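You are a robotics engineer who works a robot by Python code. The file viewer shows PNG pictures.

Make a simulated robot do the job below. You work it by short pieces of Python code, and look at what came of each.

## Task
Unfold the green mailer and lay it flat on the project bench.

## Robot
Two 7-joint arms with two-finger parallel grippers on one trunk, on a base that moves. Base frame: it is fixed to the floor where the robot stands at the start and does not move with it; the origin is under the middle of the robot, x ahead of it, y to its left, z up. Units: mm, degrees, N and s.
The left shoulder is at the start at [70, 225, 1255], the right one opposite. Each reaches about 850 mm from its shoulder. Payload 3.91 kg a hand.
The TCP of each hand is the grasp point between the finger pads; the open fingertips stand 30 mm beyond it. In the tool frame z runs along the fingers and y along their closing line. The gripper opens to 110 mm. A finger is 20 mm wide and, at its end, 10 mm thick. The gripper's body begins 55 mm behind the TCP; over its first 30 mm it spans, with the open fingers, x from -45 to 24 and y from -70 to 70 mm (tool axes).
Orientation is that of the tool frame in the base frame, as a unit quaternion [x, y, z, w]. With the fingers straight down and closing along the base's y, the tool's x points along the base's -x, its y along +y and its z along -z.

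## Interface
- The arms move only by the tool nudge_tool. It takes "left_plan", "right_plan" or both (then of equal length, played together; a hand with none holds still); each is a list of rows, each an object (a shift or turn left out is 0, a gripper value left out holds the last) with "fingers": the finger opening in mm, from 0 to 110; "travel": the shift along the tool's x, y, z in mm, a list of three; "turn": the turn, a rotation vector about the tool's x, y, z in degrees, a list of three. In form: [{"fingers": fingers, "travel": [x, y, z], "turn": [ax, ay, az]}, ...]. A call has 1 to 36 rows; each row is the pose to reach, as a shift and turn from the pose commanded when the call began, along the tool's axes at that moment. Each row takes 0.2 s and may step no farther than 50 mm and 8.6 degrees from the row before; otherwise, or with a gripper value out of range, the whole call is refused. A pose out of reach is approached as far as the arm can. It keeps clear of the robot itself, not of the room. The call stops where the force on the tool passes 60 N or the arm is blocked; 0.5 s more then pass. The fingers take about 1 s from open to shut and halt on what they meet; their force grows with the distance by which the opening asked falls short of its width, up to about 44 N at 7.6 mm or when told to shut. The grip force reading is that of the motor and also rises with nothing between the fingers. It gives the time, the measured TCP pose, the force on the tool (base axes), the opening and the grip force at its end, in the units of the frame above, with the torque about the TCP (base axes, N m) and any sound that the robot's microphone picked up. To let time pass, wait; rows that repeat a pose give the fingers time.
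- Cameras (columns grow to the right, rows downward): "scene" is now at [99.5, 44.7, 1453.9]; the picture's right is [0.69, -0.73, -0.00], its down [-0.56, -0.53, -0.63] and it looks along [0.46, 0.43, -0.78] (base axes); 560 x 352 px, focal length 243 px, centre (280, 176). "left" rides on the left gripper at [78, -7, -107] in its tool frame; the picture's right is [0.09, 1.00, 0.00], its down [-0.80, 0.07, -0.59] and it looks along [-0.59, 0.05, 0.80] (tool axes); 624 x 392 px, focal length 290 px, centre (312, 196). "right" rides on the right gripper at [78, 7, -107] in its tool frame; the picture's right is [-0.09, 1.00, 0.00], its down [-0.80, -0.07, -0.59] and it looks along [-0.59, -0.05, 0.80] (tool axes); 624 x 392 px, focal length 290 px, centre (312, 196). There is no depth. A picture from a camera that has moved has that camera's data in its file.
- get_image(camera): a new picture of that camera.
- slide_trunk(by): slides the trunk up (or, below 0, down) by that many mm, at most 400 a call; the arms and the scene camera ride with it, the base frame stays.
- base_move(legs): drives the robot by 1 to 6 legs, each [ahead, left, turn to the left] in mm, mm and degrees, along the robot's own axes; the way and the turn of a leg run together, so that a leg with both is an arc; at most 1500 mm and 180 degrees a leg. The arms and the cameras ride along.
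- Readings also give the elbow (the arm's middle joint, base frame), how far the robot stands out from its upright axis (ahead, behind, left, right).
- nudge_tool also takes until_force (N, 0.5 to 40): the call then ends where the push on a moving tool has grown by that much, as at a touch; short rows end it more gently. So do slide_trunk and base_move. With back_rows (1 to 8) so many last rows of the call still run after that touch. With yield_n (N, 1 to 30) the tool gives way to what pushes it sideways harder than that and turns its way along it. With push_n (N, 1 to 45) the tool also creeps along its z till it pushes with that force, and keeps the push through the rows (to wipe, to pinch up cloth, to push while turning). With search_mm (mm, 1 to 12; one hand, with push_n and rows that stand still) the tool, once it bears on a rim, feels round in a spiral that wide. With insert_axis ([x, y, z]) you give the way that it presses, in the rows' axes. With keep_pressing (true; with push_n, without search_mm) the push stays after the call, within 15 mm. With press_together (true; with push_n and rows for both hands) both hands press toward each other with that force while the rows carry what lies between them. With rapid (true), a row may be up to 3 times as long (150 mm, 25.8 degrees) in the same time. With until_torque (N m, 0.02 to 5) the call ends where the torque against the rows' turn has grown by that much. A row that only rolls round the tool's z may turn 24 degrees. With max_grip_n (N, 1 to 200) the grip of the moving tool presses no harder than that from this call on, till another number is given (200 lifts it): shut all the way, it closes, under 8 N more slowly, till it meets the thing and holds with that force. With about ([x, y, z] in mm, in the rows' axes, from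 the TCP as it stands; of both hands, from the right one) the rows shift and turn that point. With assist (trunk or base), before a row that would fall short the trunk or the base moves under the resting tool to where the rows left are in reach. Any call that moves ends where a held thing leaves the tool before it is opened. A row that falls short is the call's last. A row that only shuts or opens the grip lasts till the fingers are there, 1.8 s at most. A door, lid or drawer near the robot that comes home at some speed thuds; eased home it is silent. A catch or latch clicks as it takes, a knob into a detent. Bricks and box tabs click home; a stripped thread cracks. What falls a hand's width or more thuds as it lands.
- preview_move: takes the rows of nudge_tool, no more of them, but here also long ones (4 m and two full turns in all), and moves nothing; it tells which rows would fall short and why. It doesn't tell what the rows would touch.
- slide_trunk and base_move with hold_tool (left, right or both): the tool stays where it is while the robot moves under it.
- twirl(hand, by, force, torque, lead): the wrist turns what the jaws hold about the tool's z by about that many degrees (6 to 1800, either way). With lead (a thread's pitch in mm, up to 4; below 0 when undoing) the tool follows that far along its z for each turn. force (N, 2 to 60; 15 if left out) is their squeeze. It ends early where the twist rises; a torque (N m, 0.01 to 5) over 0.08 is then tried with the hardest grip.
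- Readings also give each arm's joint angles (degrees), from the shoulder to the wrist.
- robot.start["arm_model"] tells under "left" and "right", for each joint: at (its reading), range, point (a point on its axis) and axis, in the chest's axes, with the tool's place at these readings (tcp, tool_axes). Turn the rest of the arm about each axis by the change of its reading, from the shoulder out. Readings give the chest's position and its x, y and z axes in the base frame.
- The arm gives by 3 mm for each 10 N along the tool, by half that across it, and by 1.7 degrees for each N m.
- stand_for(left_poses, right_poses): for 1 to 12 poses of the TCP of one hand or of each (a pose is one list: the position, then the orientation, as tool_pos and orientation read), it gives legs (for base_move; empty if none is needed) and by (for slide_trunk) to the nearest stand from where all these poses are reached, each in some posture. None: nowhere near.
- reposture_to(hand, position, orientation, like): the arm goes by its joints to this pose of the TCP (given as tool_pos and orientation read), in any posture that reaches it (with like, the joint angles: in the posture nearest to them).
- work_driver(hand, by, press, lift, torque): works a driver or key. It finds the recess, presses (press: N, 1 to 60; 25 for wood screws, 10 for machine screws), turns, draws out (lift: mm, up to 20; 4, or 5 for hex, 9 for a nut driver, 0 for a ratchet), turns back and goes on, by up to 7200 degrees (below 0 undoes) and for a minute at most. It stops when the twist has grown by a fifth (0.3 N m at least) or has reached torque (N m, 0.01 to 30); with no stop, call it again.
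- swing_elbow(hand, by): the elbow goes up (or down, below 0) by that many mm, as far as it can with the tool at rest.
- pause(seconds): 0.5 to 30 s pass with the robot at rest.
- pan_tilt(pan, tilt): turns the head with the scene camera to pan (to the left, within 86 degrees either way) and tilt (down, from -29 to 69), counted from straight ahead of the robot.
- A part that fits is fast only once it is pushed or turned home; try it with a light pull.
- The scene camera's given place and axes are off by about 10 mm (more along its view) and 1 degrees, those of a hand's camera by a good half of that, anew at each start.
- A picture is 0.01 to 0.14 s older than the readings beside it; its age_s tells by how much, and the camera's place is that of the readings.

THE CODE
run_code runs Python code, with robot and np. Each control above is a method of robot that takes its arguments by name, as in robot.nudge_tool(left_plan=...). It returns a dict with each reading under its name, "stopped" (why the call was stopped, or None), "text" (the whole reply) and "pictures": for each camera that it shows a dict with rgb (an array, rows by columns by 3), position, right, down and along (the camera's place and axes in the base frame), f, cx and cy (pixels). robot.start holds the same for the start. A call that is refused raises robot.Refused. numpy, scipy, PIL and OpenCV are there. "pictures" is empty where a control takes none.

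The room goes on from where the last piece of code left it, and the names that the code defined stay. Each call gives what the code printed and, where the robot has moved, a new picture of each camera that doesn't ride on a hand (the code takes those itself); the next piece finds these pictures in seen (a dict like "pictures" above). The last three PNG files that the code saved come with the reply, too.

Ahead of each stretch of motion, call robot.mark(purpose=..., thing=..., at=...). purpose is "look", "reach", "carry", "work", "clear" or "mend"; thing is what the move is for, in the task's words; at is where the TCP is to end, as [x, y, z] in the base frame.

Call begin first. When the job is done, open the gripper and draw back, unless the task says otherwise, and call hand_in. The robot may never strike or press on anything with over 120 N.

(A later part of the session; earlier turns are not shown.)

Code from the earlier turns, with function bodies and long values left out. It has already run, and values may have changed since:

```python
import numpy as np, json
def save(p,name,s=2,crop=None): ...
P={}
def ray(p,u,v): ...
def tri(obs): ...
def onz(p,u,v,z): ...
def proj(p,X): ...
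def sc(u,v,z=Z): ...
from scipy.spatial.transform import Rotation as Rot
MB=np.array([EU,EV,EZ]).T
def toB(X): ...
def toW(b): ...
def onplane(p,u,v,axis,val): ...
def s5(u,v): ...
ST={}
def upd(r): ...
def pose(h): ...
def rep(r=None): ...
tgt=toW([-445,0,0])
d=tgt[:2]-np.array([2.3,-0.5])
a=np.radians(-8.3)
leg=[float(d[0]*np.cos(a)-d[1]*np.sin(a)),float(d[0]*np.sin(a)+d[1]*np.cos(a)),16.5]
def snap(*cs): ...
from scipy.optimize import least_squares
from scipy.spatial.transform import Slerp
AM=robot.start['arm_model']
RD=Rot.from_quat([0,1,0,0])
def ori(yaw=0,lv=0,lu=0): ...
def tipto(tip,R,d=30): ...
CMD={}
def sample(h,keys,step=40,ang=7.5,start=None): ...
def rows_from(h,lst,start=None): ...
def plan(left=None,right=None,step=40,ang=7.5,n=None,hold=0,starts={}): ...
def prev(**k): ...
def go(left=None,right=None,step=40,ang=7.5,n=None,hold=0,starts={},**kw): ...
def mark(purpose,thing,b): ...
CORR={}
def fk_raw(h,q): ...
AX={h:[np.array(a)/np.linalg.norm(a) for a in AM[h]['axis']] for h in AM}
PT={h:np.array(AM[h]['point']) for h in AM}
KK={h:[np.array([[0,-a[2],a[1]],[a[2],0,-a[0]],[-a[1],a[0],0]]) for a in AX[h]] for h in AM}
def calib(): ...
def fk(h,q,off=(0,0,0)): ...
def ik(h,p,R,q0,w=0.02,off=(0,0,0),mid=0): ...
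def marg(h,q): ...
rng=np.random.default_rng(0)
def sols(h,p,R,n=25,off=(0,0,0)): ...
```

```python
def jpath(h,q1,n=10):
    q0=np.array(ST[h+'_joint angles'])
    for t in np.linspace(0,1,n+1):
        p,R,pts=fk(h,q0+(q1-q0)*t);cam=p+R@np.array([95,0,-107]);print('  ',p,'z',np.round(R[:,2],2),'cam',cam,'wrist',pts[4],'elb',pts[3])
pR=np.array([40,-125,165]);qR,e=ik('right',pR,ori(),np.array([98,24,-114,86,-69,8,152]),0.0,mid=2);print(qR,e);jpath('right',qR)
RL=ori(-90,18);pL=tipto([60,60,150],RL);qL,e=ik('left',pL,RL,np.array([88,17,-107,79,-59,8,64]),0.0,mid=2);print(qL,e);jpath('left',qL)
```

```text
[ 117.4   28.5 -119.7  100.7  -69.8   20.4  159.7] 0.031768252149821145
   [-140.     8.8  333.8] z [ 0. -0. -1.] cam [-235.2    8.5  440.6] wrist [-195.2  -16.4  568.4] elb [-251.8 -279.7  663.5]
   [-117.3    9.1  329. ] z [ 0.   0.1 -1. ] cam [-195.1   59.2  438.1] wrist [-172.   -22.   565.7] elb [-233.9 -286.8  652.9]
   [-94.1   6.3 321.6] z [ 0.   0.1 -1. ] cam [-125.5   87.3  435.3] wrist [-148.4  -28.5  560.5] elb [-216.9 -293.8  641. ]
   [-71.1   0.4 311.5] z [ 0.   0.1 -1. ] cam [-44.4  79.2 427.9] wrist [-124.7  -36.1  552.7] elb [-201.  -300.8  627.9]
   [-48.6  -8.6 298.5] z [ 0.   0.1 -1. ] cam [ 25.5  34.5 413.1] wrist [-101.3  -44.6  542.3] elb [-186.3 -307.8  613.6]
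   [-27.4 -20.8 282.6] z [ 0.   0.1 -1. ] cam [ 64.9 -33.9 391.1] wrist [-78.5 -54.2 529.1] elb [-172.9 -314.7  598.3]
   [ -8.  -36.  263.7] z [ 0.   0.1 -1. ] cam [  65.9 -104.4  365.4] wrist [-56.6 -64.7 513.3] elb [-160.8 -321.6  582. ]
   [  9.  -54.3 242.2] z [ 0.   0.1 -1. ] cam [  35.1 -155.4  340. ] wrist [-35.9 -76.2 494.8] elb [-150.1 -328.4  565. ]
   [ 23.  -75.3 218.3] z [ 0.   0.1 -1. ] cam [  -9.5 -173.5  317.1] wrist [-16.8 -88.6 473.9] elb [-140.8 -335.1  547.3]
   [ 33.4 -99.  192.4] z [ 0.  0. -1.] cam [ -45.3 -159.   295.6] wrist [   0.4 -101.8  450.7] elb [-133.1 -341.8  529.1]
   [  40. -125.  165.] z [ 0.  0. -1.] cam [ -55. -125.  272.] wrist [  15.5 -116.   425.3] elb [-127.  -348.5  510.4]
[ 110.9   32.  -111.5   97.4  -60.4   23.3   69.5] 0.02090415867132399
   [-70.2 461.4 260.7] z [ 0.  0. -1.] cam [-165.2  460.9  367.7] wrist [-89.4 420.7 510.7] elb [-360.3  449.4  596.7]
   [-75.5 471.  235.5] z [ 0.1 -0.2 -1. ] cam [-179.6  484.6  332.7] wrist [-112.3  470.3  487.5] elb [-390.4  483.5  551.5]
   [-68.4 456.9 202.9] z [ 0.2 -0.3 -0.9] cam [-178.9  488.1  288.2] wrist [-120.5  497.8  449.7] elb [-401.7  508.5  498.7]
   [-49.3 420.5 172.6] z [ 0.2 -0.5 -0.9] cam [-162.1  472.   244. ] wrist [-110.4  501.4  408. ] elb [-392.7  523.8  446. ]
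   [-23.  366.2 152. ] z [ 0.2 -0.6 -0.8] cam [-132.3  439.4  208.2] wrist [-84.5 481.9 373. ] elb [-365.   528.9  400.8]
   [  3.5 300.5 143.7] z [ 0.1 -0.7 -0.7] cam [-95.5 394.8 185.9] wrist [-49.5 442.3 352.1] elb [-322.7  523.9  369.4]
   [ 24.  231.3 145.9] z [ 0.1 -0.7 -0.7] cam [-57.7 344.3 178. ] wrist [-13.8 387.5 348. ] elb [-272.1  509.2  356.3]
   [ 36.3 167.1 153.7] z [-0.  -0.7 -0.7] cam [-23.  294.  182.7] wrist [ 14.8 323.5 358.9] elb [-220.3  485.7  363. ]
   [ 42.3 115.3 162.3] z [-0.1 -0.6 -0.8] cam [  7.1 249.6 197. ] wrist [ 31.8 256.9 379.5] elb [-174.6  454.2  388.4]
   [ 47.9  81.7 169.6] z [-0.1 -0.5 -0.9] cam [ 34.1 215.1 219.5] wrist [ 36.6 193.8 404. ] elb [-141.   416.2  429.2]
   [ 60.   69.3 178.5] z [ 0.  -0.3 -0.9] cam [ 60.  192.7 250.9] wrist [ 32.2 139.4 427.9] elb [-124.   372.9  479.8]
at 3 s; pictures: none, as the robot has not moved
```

```python
def repost(h,p,R,q):
    r=robot.reposture_to(hand=h,position=toW(p).tolist(),orientation=(Rot.from_matrix(MB)*R).as_quat().tolist(),like=[float(x) for x in q]);rep(r)
mark('reach','right side wall of the green mailer',pR);repost('right',pR,ori(),qR)
pL=tipto([58,60,150],RL)
mark('reach','floor of the green mailer',pL);repost('left',pL,RL,qL)
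calib()
def look(sc=(130,40,430,260),ss=4):
    snap('scene','left','right');save(P['scene'],'s.png',ss,sc);save(P['left'],'l.png');save(P['right'],'r.png')
look()
```

```text
t 10.8 stopped: None | 
left p [-70.1 461.4 260.6] z [-0.0, 0.0, -1.0] y [-0.01, 1.0, 0.0] F [-0.4  0.5  0. ] open 110.1 g 0.0 q [2, 133, -10, 112, -64, 37, 116]
right p [  40.8 -125.   164.9] z [0.0, 0.0, -1.0] y [-0.0, 1.0, 0.0] F [ 0.1 -0.7  0.4] open 110.4 g 0.1 q [119, 28, -121, 101, -68, 21, 160]
t 15.7 stopped: None | 
left p [ 59.4  69.4 177.5] z [-0.0, -0.31, -0.95] y [1.0, 0.0, -0.0] F [-0.   0.2  0.4] open 110.1 g 0.0 q [109, 34, -109, 98, -63, 22, 68]
right p [  40.7 -126.7  166.2] z [0.0, 0.0, -1.0] y [-0.0, 1.0, 0.0] F [-1.4  0.7 -0.2] open 110.4 g 0.0 q [119, 28, -122, 102, -68, 21, 161]
at 16 s; pictures: scene, s.png, l.png, r.png
```

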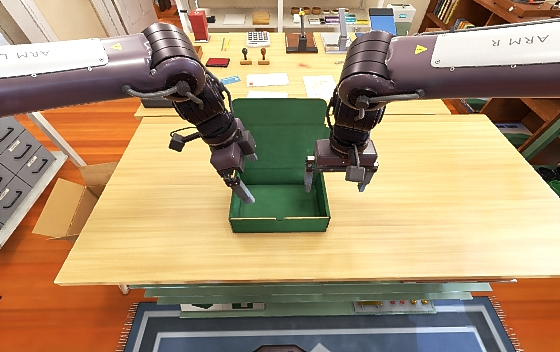

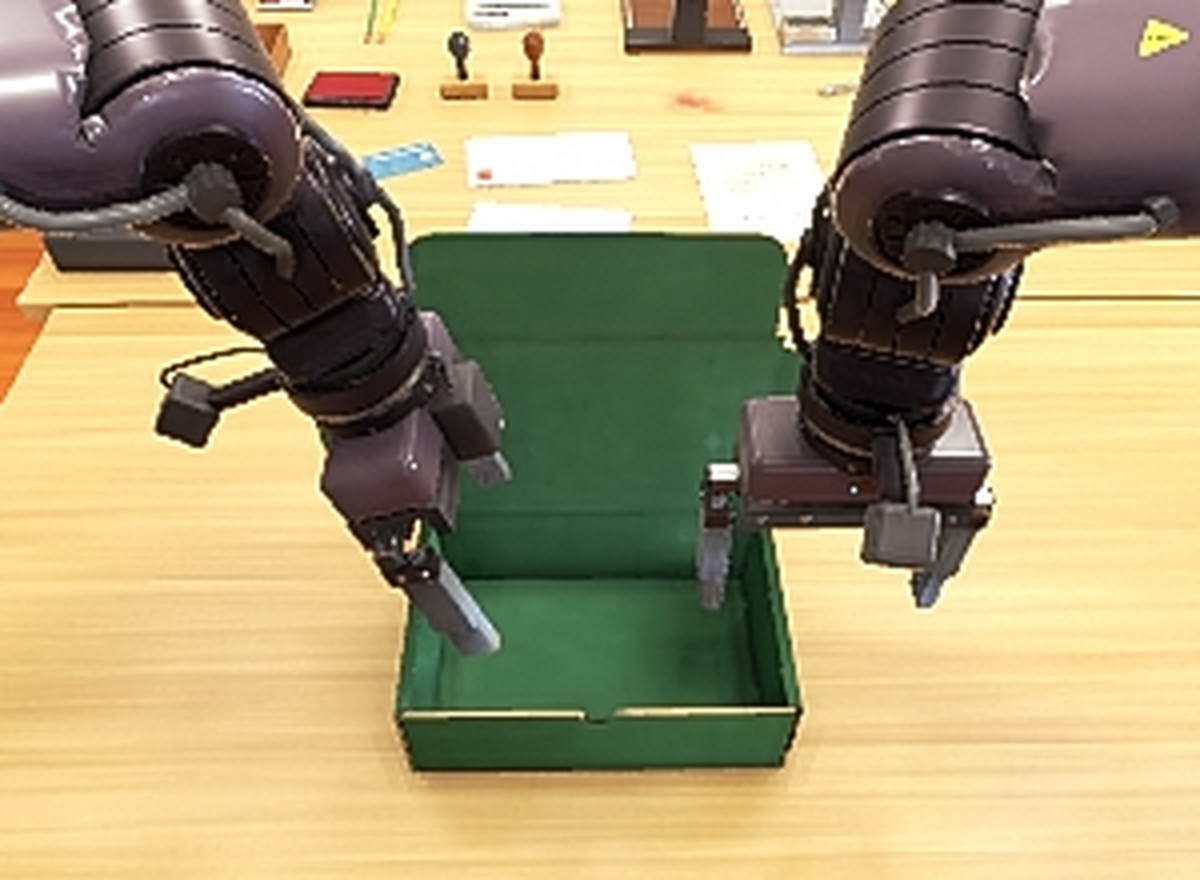

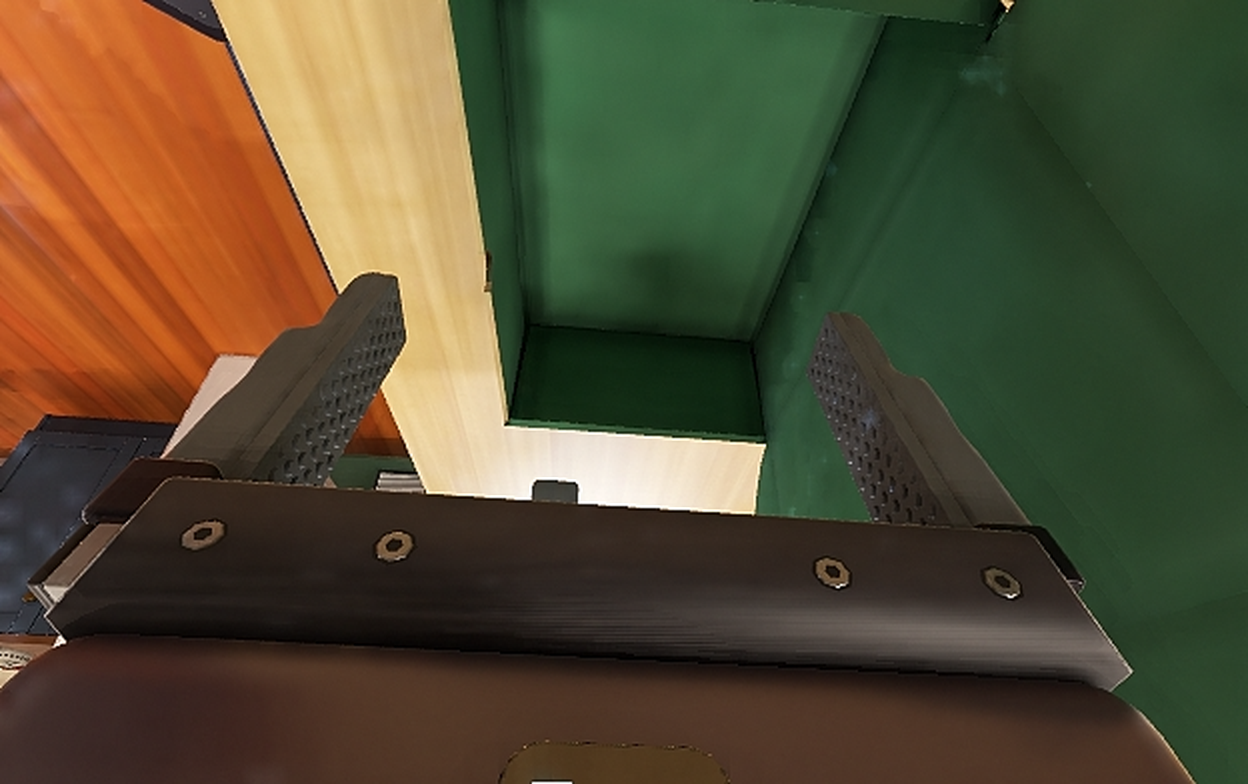

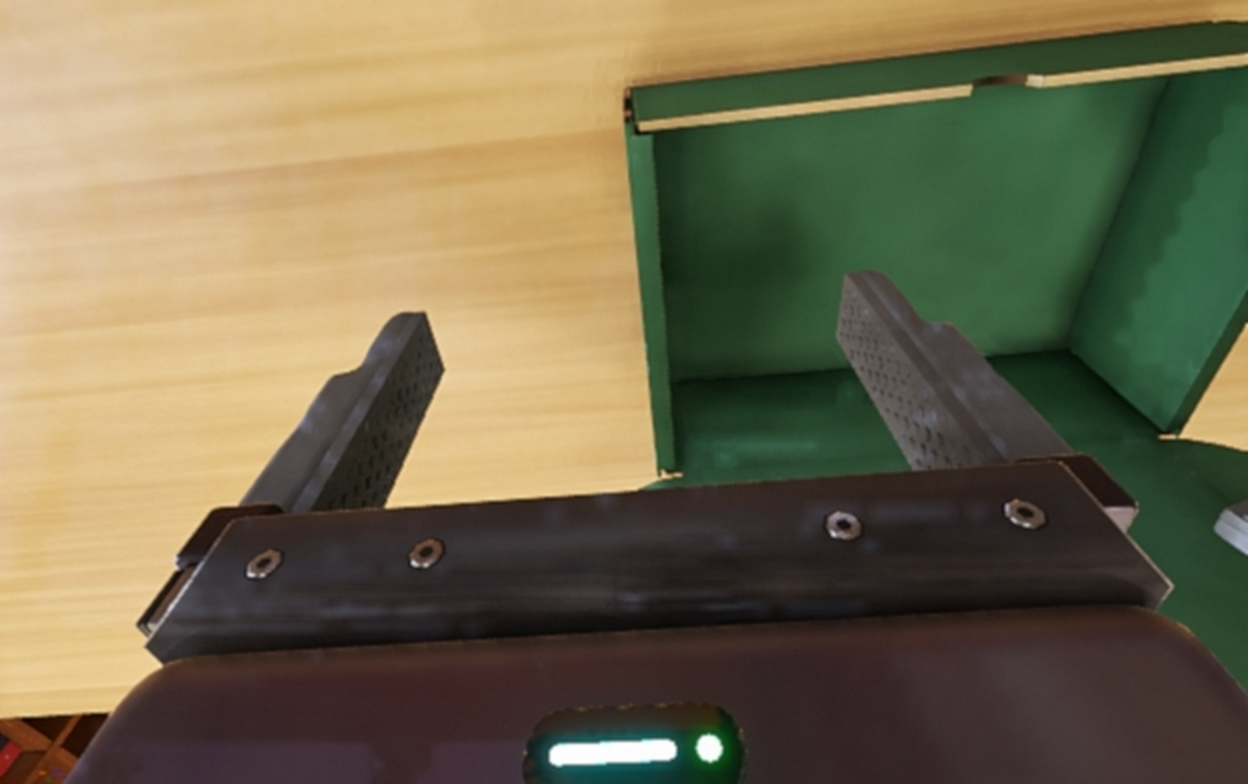

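```python
def saveg(p,name,s,crop,g=0.6):
    a=(255*(p['rgb']/255.)**g).astype(np.uint8);save({'rgb':a},name,s,crop)
L,R_,S=P['left'],P['right'],P['scene']
saveg(L,'l.png',7,(240,150,400,235));saveg(R_,'r.png',5,(280,30,400,250));saveg(R_,'r2.png',6,(480,0,624,230))
for n,p,uv in [('R front outer',R_,(626/2,135/2)),('R front inner',R_,(652/2,134/2)),('R back outer',R_,(657/2,472/2)),('R back inner',R_,(676/2,471/2)),('L cam: R front outer',L,(507/2,425/2)),('R back outer',L,(764/2,442/2)),('Rcam left back outer',R_,(1178/2,434/2)),('inner',R_,(1162/2,432/2)),('Lcam left back',L,(992/2,25/2))]:
    print(n,onplane(p,*uv,2,74))
for n,p,uv in [('floor RF',L,(526/2,324/2)),('floor RB',L,(752/2,341/2)),('floor LB',R_,(1070/2,349/2)),('front bottom R',R_,(631/2,88/2))]: print(n,onplane(p,*uv,2,3))
x,e=tri([(R_,657/2,472/2),(L,764/2,442/2)]);print(toB(x),e)
x,e=tri([(R_,626/2,133/2),(L,507/2,425/2)]);print(toB(x),e)
```

```text
R front outer [   7.2 -122.6   74. ]
R front inner [   7.7 -114.3   74. ]
R back outer [ 157.5 -120.8   74. ]
R back inner [ 157.7 -111.8   74. ]
L cam: R front outer [   1.1 -118.7   74. ]
R back outer [ 155.3 -117.7   74. ]
Rcam left back outer [155.6 115.1  74. ]
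inner [153.7 107.3  74. ]
Lcam left back [154.5 113.   74. ]
floor RF [   3.8 -108.4    3. ]
floor RB [ 152.3 -107.7    3. ]
floor LB [154.7 110.3   3. ]
front bottom R [   5.1 -119.7    3. ]
[ 156.9 -120.6   73.1] [1.0, 1.0]
[   3.7 -121.6   73.4] [3.1, 3.1]
at 16 s; pictures: l.png, r.png, r2.png
```

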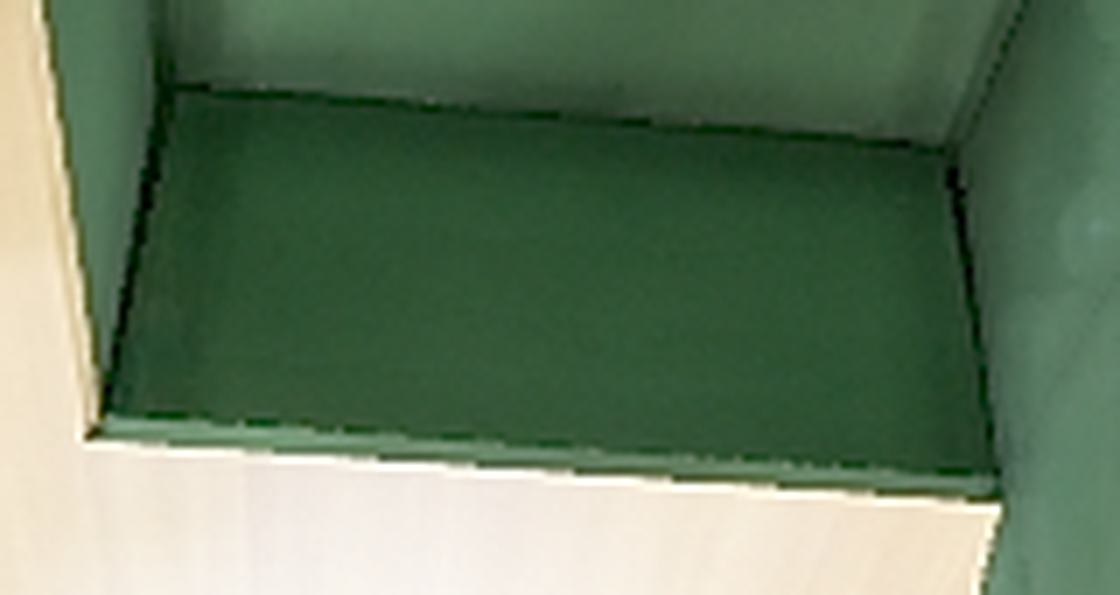

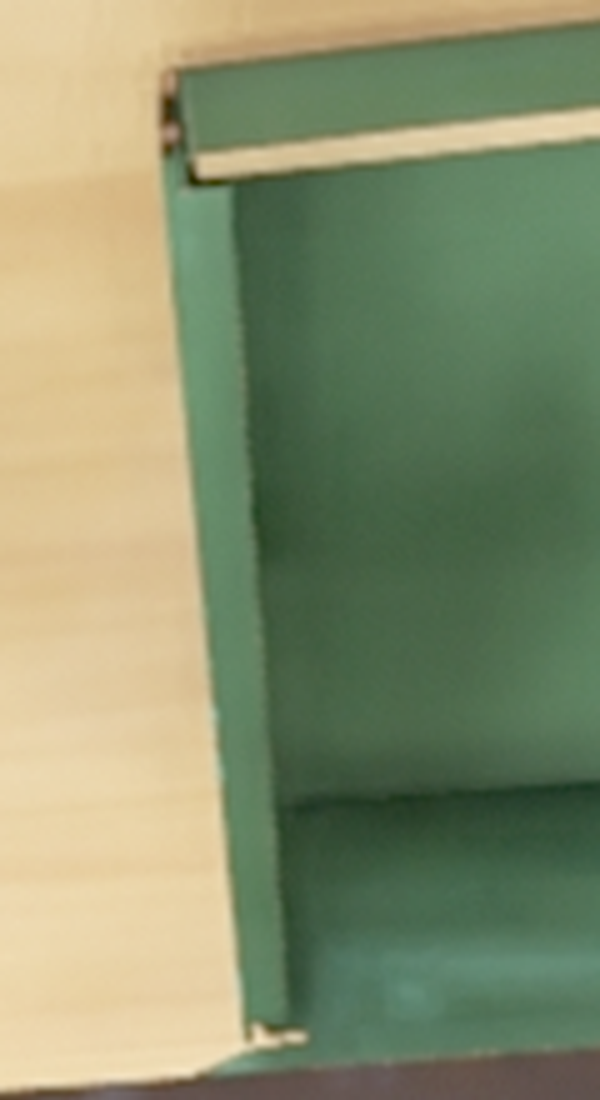

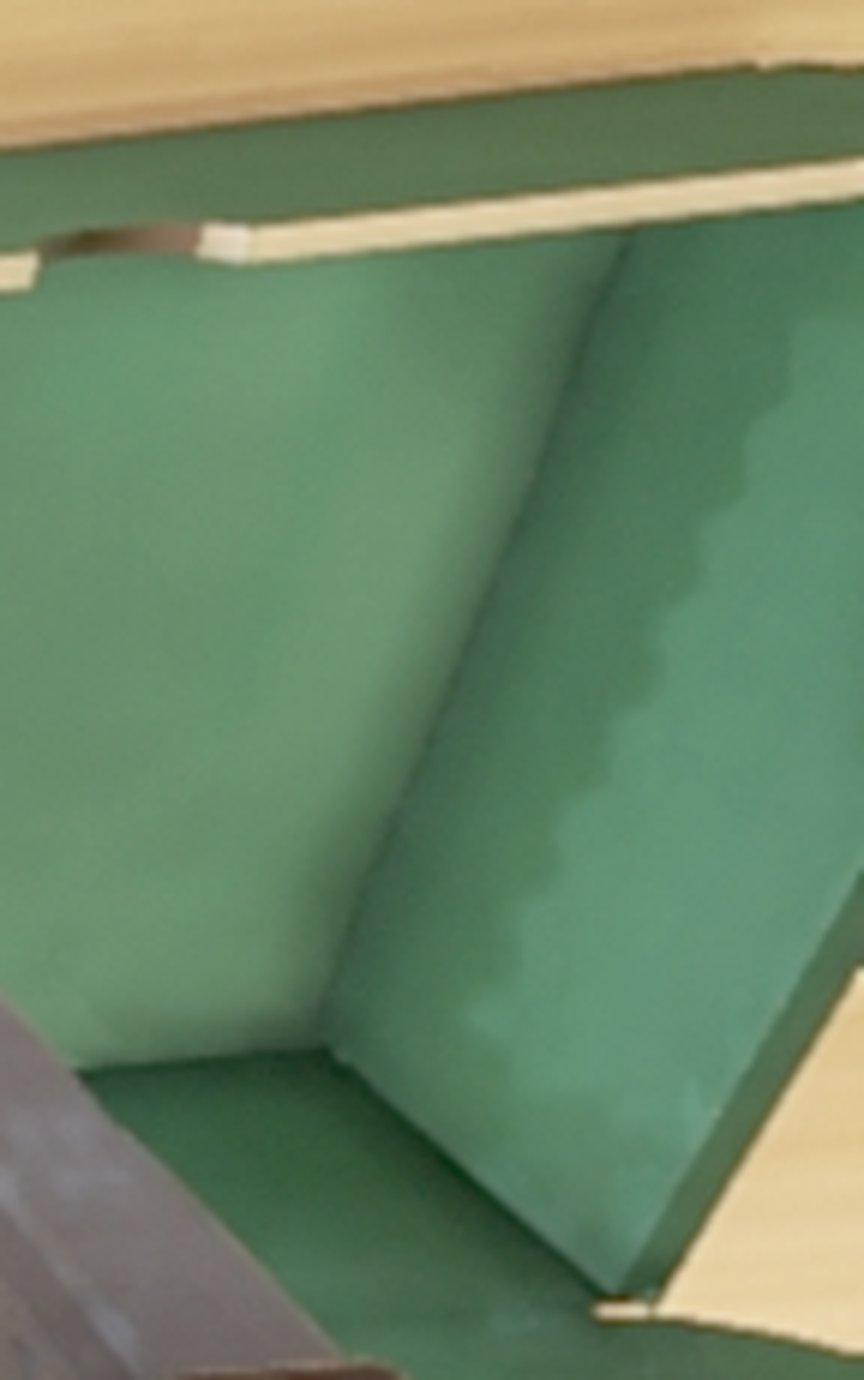

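```python
mark('reach','floor and right side wall of the green mailer',tipto([76,12,5],RL))
kl=[(tipto([74,35,95],RL),RL,80),(tipto([76,12,16],RL),RL,80)]
kr=[([70,-116,125],ori(),50),([74,-115.5,66],ori(),40)]
prev(left=kl,right=kr)
go(left=kl,right=kr,step=25)
p,R=pose('left')
go(left=[(p+[0,0,-22],R,80)],step=2.5,until_force=8)
look()
```

```text
every row is in reach
t 18.0 stopped: None | left joints allow a turn about the tool's z of: [260.0, -120.0] right joints allow a turn about the tool's z of: [20.0, -340.0]
left p [76.5 21.1 45.1] z [0.0, -0.31, -0.95] y [1.0, -0.0, 0.0] F [ 0.3 -0.2 -0.4] open 79.8 g 0.0 q [94, 21, -114, 84, -51, 13, 66]
right p [  74.5 -113.9   63.5] z [-0.0, -0.0, -1.0] y [-0.0, 1.0, -0.0] F [-0.9 -0.7  0.1] open 39.4 g 0.1 q [102, 22, -121, 87, -64, 13, 155]
t 20.6 stopped: stopped in row 9 (left hand): the force on the tool changed by as much as was asked; the commanded pose now lies on the row's line, as far along as the tool got | left joints allow a turn about the tool's z of: [260.0, -120.0] stopped in row 9 (left hand): the force on the tool changed by as much as was asked; the commanded pose now lies on the row's line, as far along as the tool got
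left p [76.1 19.8 26.7] z [0.0, -0.31, -0.95] y [1.0, -0.0, 0.0] F [ 0.4 -0.   1.8] open 79.7 g 0.0 q [92, 21, -114, 82, -50, 12, 65]
right p [  74.3 -113.7   63.5] z [-0.0, -0.0, -1.0] y [-0.0, 1.0, -0.0] F [ 0.2 -0.4  0. ] open 39.4 g 0.0 q [102, 22, -121, 87, -64, 13, 155]
at 21 s; pictures: scene, s.png, l.png, r.png
```

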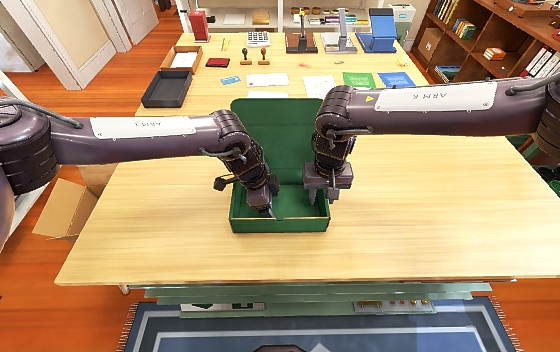

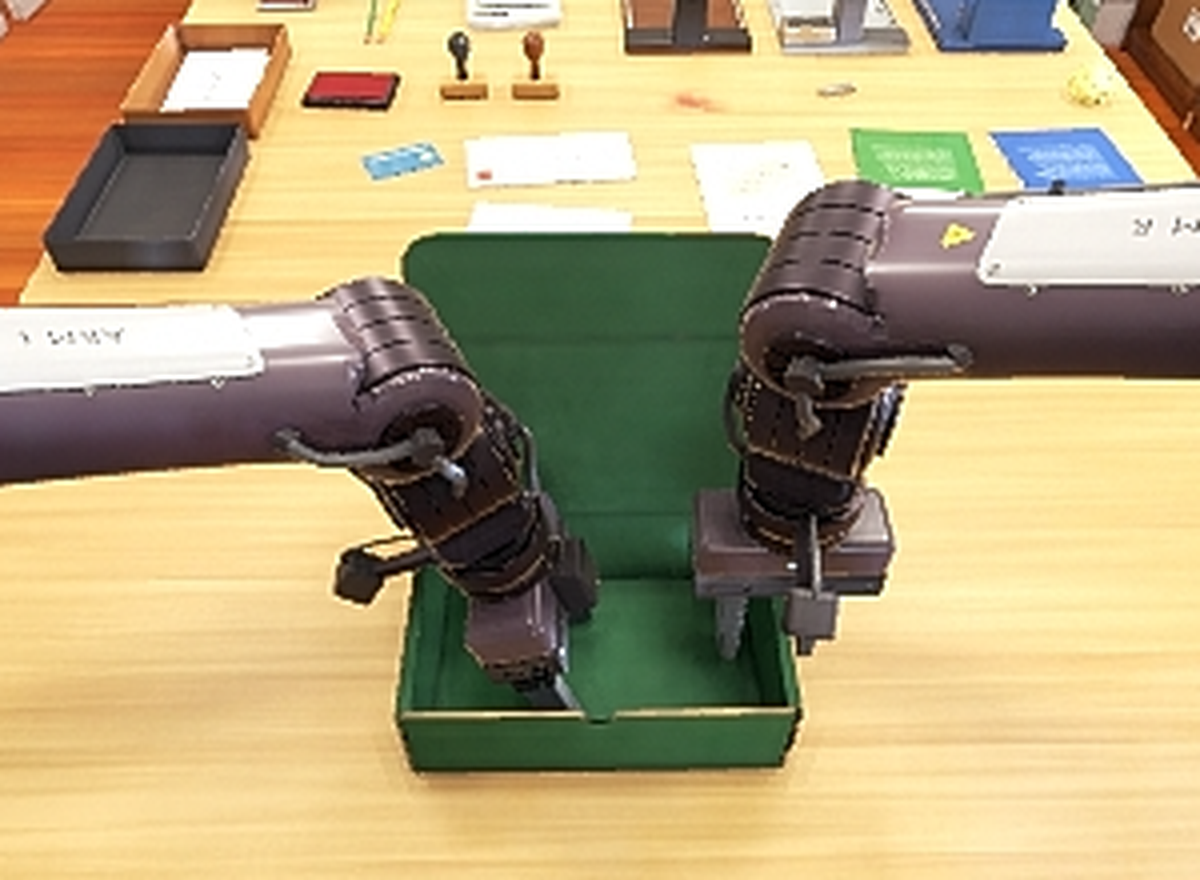

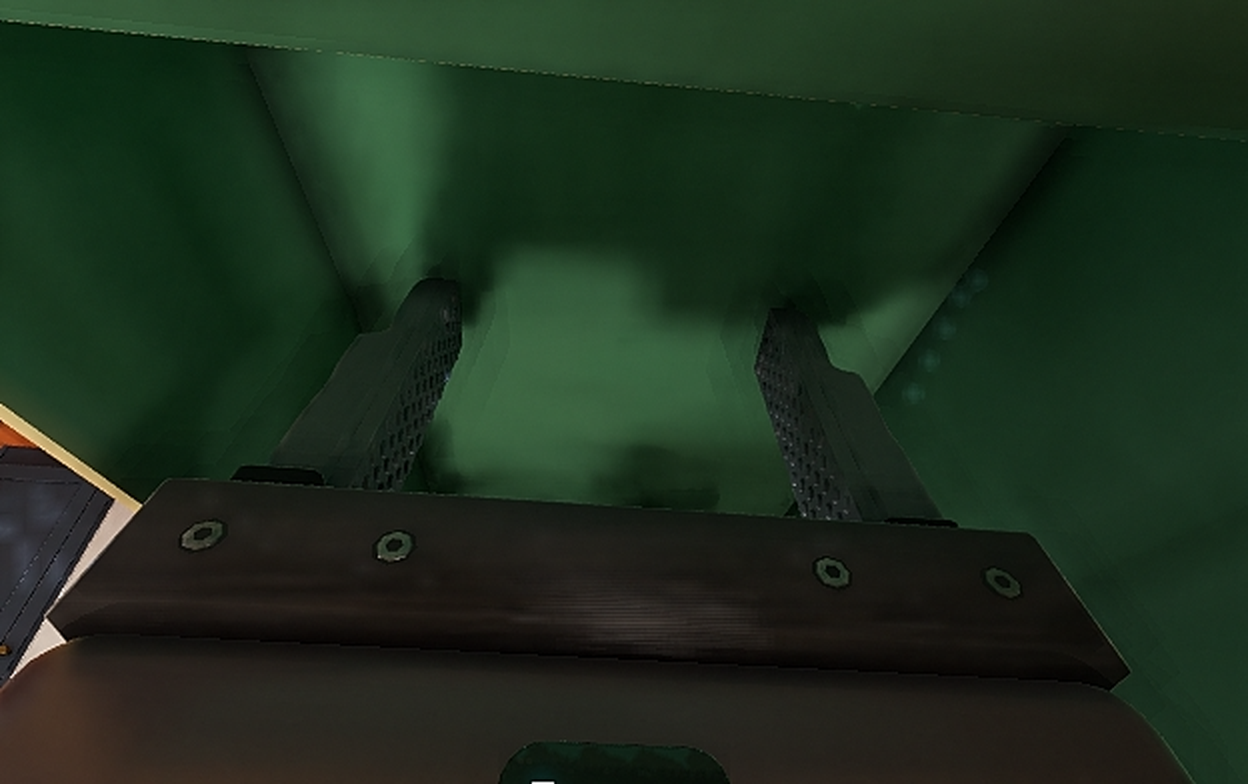

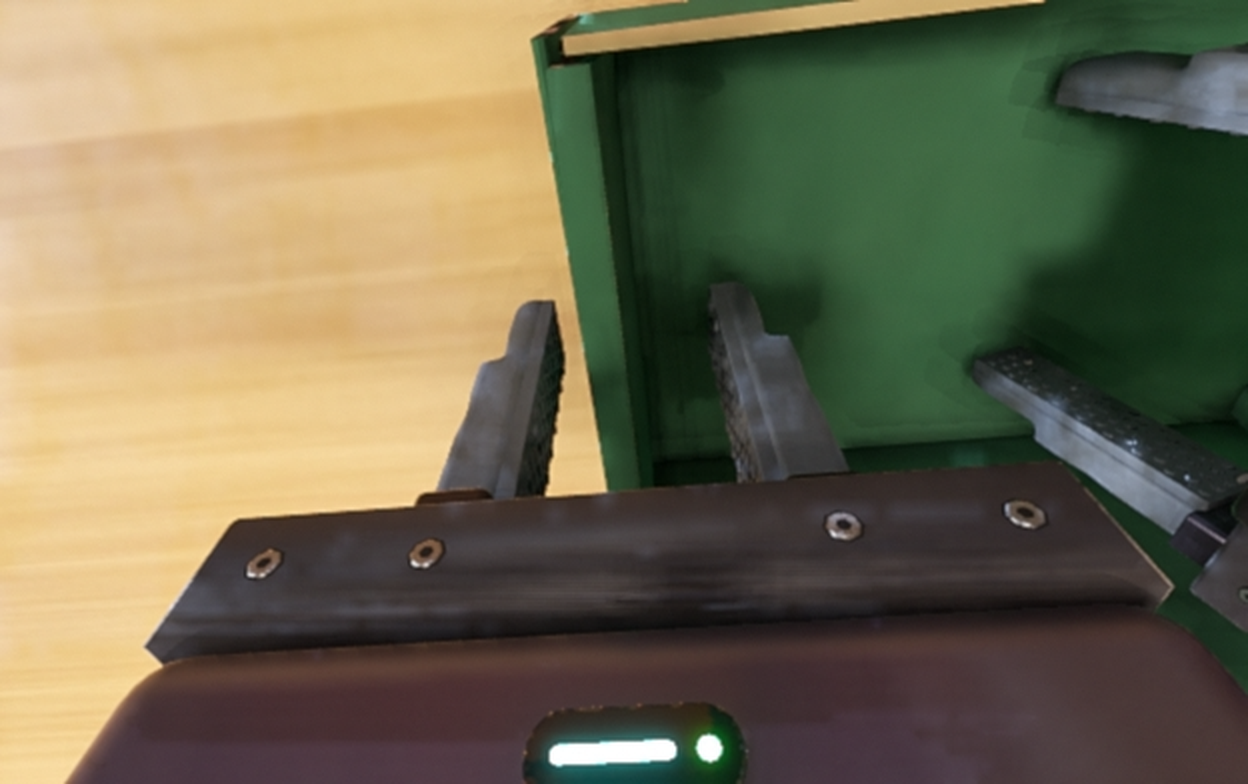

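```python
L,R_,S=P['left'],P['right'],P['scene']
for uv in [(553,160),(598,160),(580,340),(621,340),(607,485),(640,485)]: print(uv,onplane(R_,uv[0]/2,uv[1]/2,2,72))
print('inner foot',onplane(R_,614/2,55/2,2,0),onplane(R_,655/2,460/2,2,0))
def intool(h,p,u,v,axis,val):
    o,d=ray(p,u,v);R=Rot.from_quat(ST[h+'_orientation']);o=R.inv().apply(o-np.array(ST[h+'_tool_pos']));d=R.inv().apply(d);return o+d*(val-o[axis])/d[axis]
print('left tip',intool('left',L,457/2,281/2,1,-40),intool('left',L,756/2,368/2,1,40),intool('left',L,770/2,309/2,1,40))
print('right tip',intool('right',R_,553/2,301/2,0,10),intool('right',R_,712/2,285/2,0,10))
mark('work','hold the green mailer down',pose('left')[0]+[0,0,-4])
p,R=pose('left')
go(left=[(p+[0,0,-4.5],R,80)],n=2,hold=2)
print(ST['left_moment'],MB.T@np.array(ST['left_moment'])*1000)
```

```text
(553, 160) [  21.7 -122.2   72. ]
(598, 160) [  22.4 -114.8   72. ]
(580, 340) [  56.3 -122.3   72. ]
(621, 340) [  56.9 -114.1   72. ]
(607, 485) [  97.  -121.1   72. ]
(640, 485) [  97.7 -113.2   72. ]
inner foot [  15. -113.    0.] [ 156.7 -110.2    0. ]
left tip [ 16.5 -40.   14.7] [-13.4  40.   33.5] [ 5.3 40.  35.1]
right tip [ 10.  -18.8  25.5] [10.  21.9 27.5]
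t 21.5 stopped: None | left joints allow a turn about the tool's z of: [260.0, -120.0]
left p [76.1 19.9 26.5] z [0.0, -0.31, -0.95] y [1.0, -0.0, 0.0] F [-0.9  0.4 10.8] open 79.7 g 0.1 q [91, 21, -114, 82, -50, 12, 64]
right p [  73.9 -114.    63.7] z [-0.0, -0.0, -1.0] y [-0.0, 1.0, -0.0] F [ 0.6  0.  -1.6] open 39.4 g 0.1 q [102, 22, -121, 87, -64, 13, 155]
[-0.02, 0.07, 0.03] [ 0.8 72.8 30. ]
at 22 s; pictures: scene
```

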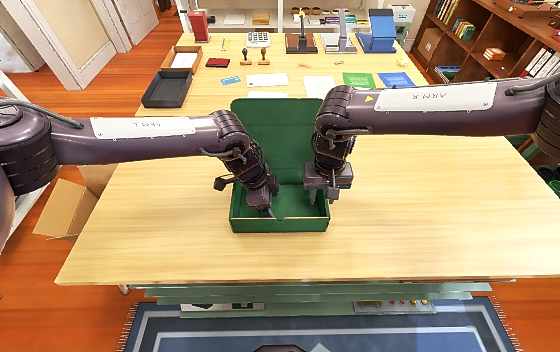

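```python
mark('work','right side wall of the green mailer',[74,-118,74])
go(right=[([74,-118,60],ori(),22)],n=2)
go(right=[([74,-118,60],ori(),0)],n=1,max_grip_n=12)
snap('right');save(P['right'],'r0.png')
p,R=pose('right')
go(right=[(p+[0,0,12],R,0)],n=6,hold=2)
snap('scene','right');save(P['right'],'r.png');save(P['scene'],'s.png',7,(205,150,375,260))
```

```text
t 23.1 stopped: None | right joints allow a turn about the tool's z of: [20.0, -340.0]
left p [76.2 19.9 26.5] z [0.0, -0.31, -0.95] y [1.0, -0.0, 0.0] F [-1.6  0.6  9.3] open 79.7 g 0.1 q [91, 21, -114, 82, -50, 12, 64]
right p [  73.2 -117.6   62.2] z [-0.0, -0.0, -1.0] y [-0.0, 1.0, -0.0] F [-0.   0.6  0.1] open 21.4 g 0.0 q [102, 22, -121, 87, -64, 13, 154]
t 24.3 stopped: None | right joints allow a turn about the tool's z of: [20.0, -340.0]
left p [76.2 19.9 26.5] z [0.0, -0.31, -0.95] y [1.0, -0.0, 0.0] F [-1.6  1.3  9.9] open 79.7 g 0.1 q [91, 21, -114, 82, -50, 12, 64]
right p [  73.9 -119.3   59.6] z [0.0, -0.0, -1.0] y [-0.0, 1.0, -0.0] F [ 1.5 -1.3  1.2] open 9.7 g 2.7 q [102, 22, -121, 87, -64, 12, 154]
t 26.0 stopped: None | right joints allow a turn about the tool's z of: [20.0, -340.0]
left p [74.7 22.2 30.5] z [-0.0, -0.32, -0.95] y [1.0, -0.01, -0.0] F [-3.8  0.5 18. ] open 79.7 g 0.0 q [92, 21, -114, 82, -50, 13, 64]
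right p [  73.5 -117.6   67.1] z [0.0, -0.02, -1.0] y [-0.0, 1.0, -0.02] F [  2.2   2.2 -11.5] open 9.3 g 23.6 q [103, 22, -121, 87, -66, 12, 155]
at 26 s; pictures: scene, r0.png, r.png, s.png
```

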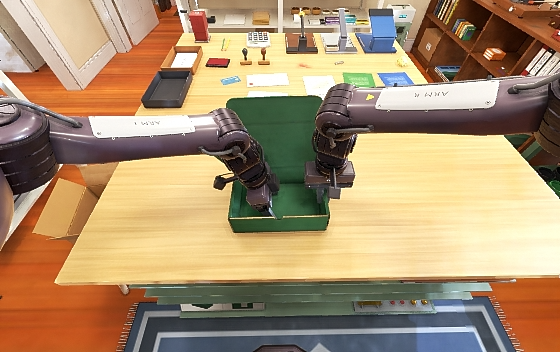

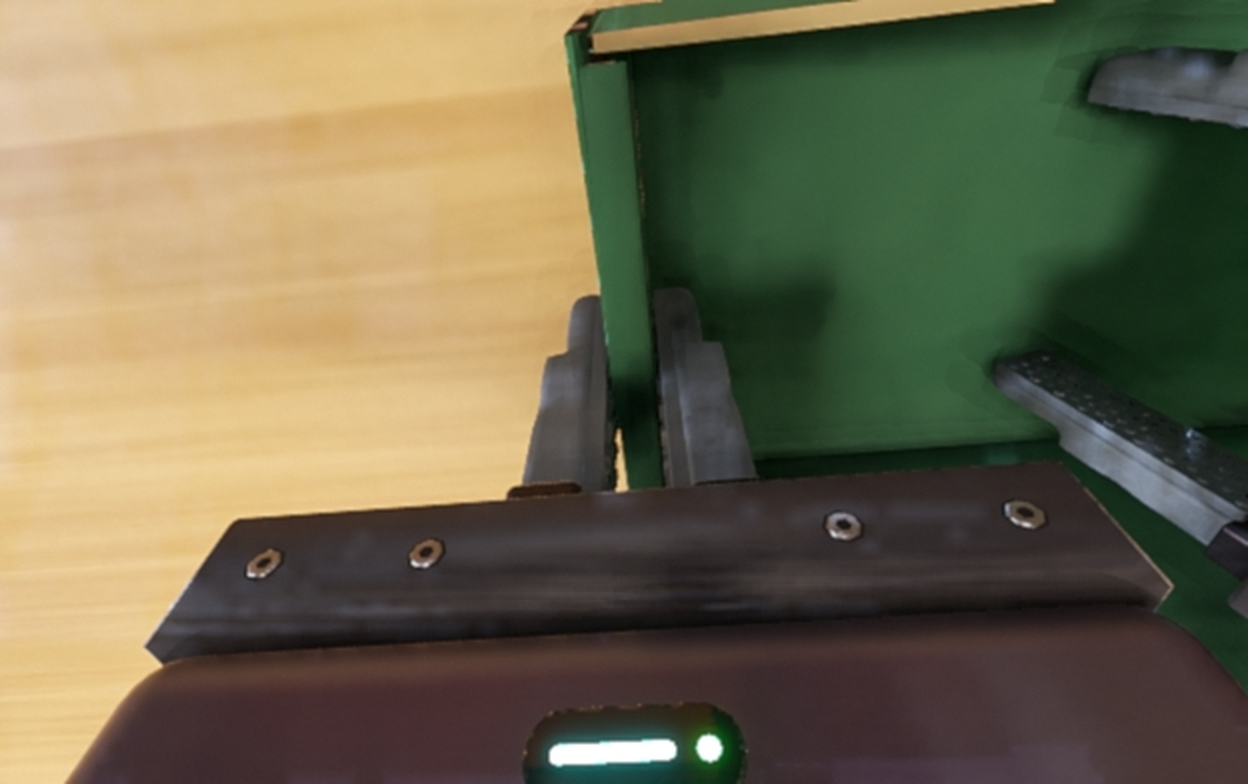

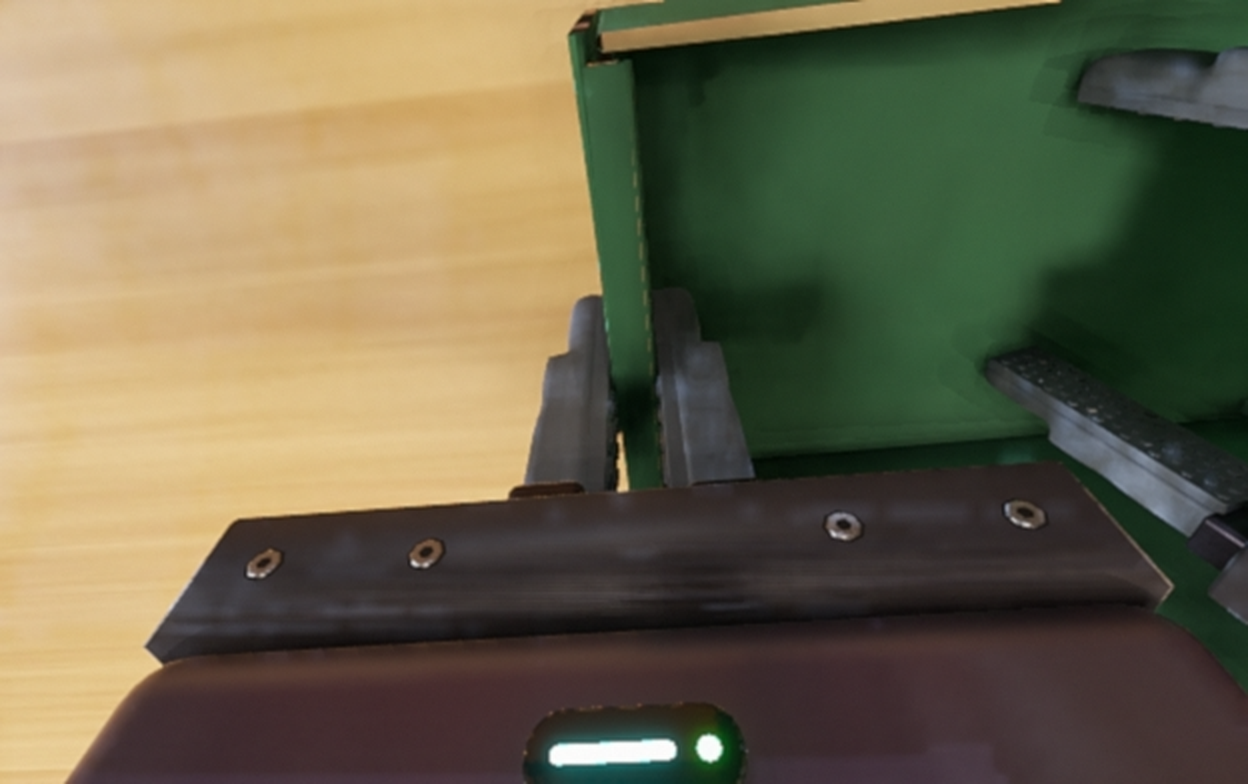

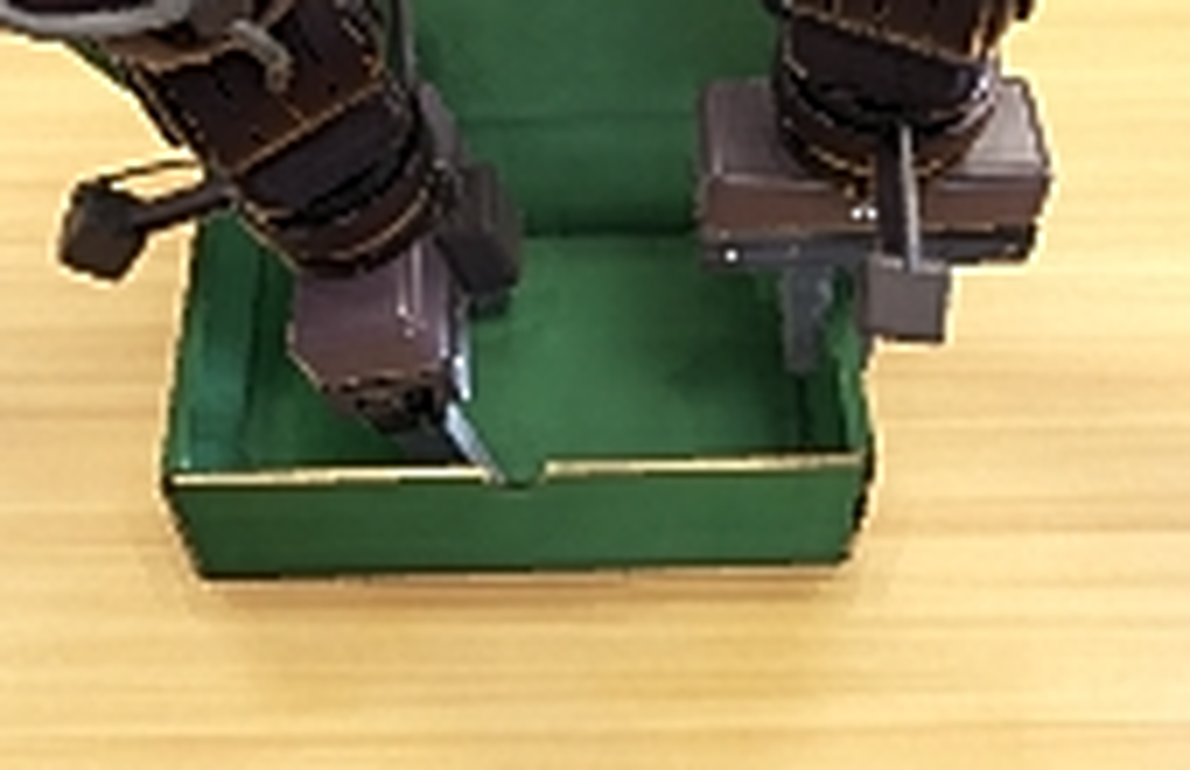

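```python
def rel(h,d,f=None,**kw):
    p,R=pose(h);return go(**{h:[(p+np.array(d,float),R,f)]},**kw)
mark('work','hold the green mailer down',pose('left')[0]+[0,0,-4])
rel('left',[0,0,-10],n=5,hold=2)
snap('scene','right');save(P['right'],'r.png');save(P['scene'],'s.png',7,(205,150,375,260))
```

```text
t 27.5 stopped: None | left joints allow a turn about the tool's z of: [260.0, -130.0]
left p [76.4 21.4 30.1] z [-0.0, -0.32, -0.95] y [1.0, -0.01, -0.0] F [-8.3  2.8 37.6] open 79.7 g 0.1 q [91, 20, -114, 82, -50, 13, 64]
right p [  73.2 -118.7   65.9] z [0.0, -0.02, -1.0] y [0.0, 1.0, -0.02] F [  3.3   0.2 -17.9] open 9.3 g 24.0 q [102, 22, -121, 87, -65, 12, 154]
at 28 s; pictures: scene, r.png, s.png
```

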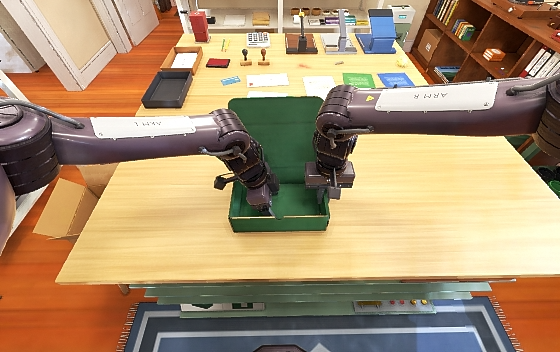

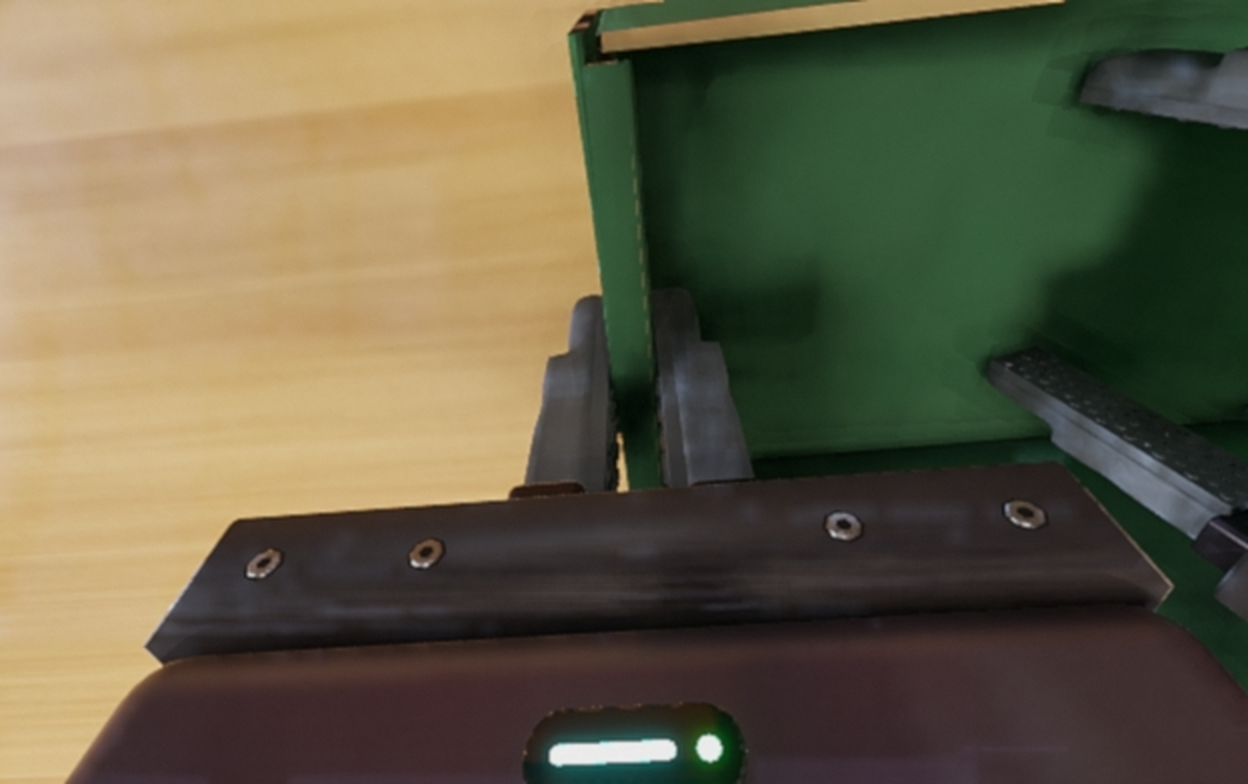

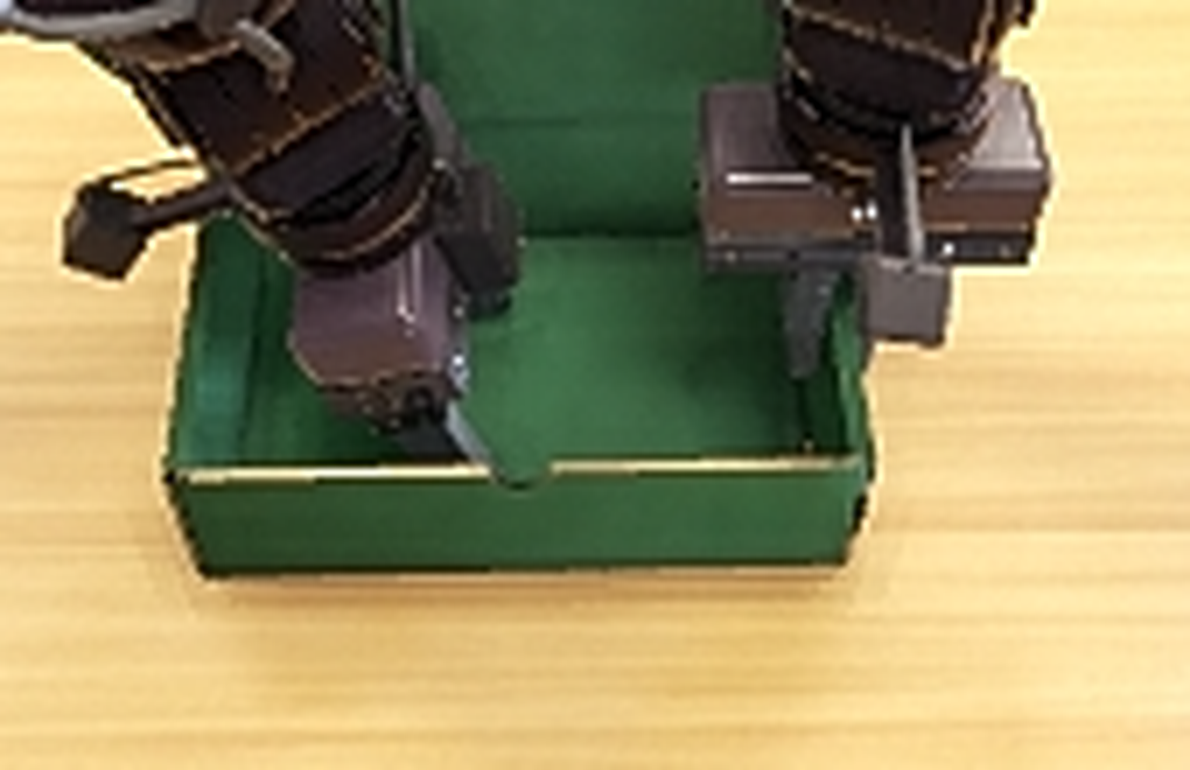

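```python
mark('work','right side wall of the green mailer',pose('right')[0]+[0,0,8])
rel('right',[0,0,7],0,n=5,hold=2,max_grip_n=8)
snap('scene','right');save(P['right'],'r.png');save(P['scene'],'s.png',7,(205,150,375,260))
```

```text
t 29.0 stopped: None | right joints allow a turn about the tool's z of: [20.0, -340.0]
left p [75.8 21.1 31.9] z [-0.0, -0.32, -0.95] y [1.0, -0.01, -0.0] F [-9.7  3.3 41.1] open 79.7 g 0.1 q [92, 21, -114, 82, -50, 13, 64]
right p [  74.4 -118.3   70.9] z [-0.0, -0.03, -1.0] y [0.0, 1.0, -0.03] F [  4.6   4.7 -22.4] open 9.2 g 24.3 q [103, 22, -121, 87, -66, 13, 155]
at 29 s; pictures: scene, r.png, s.png
```

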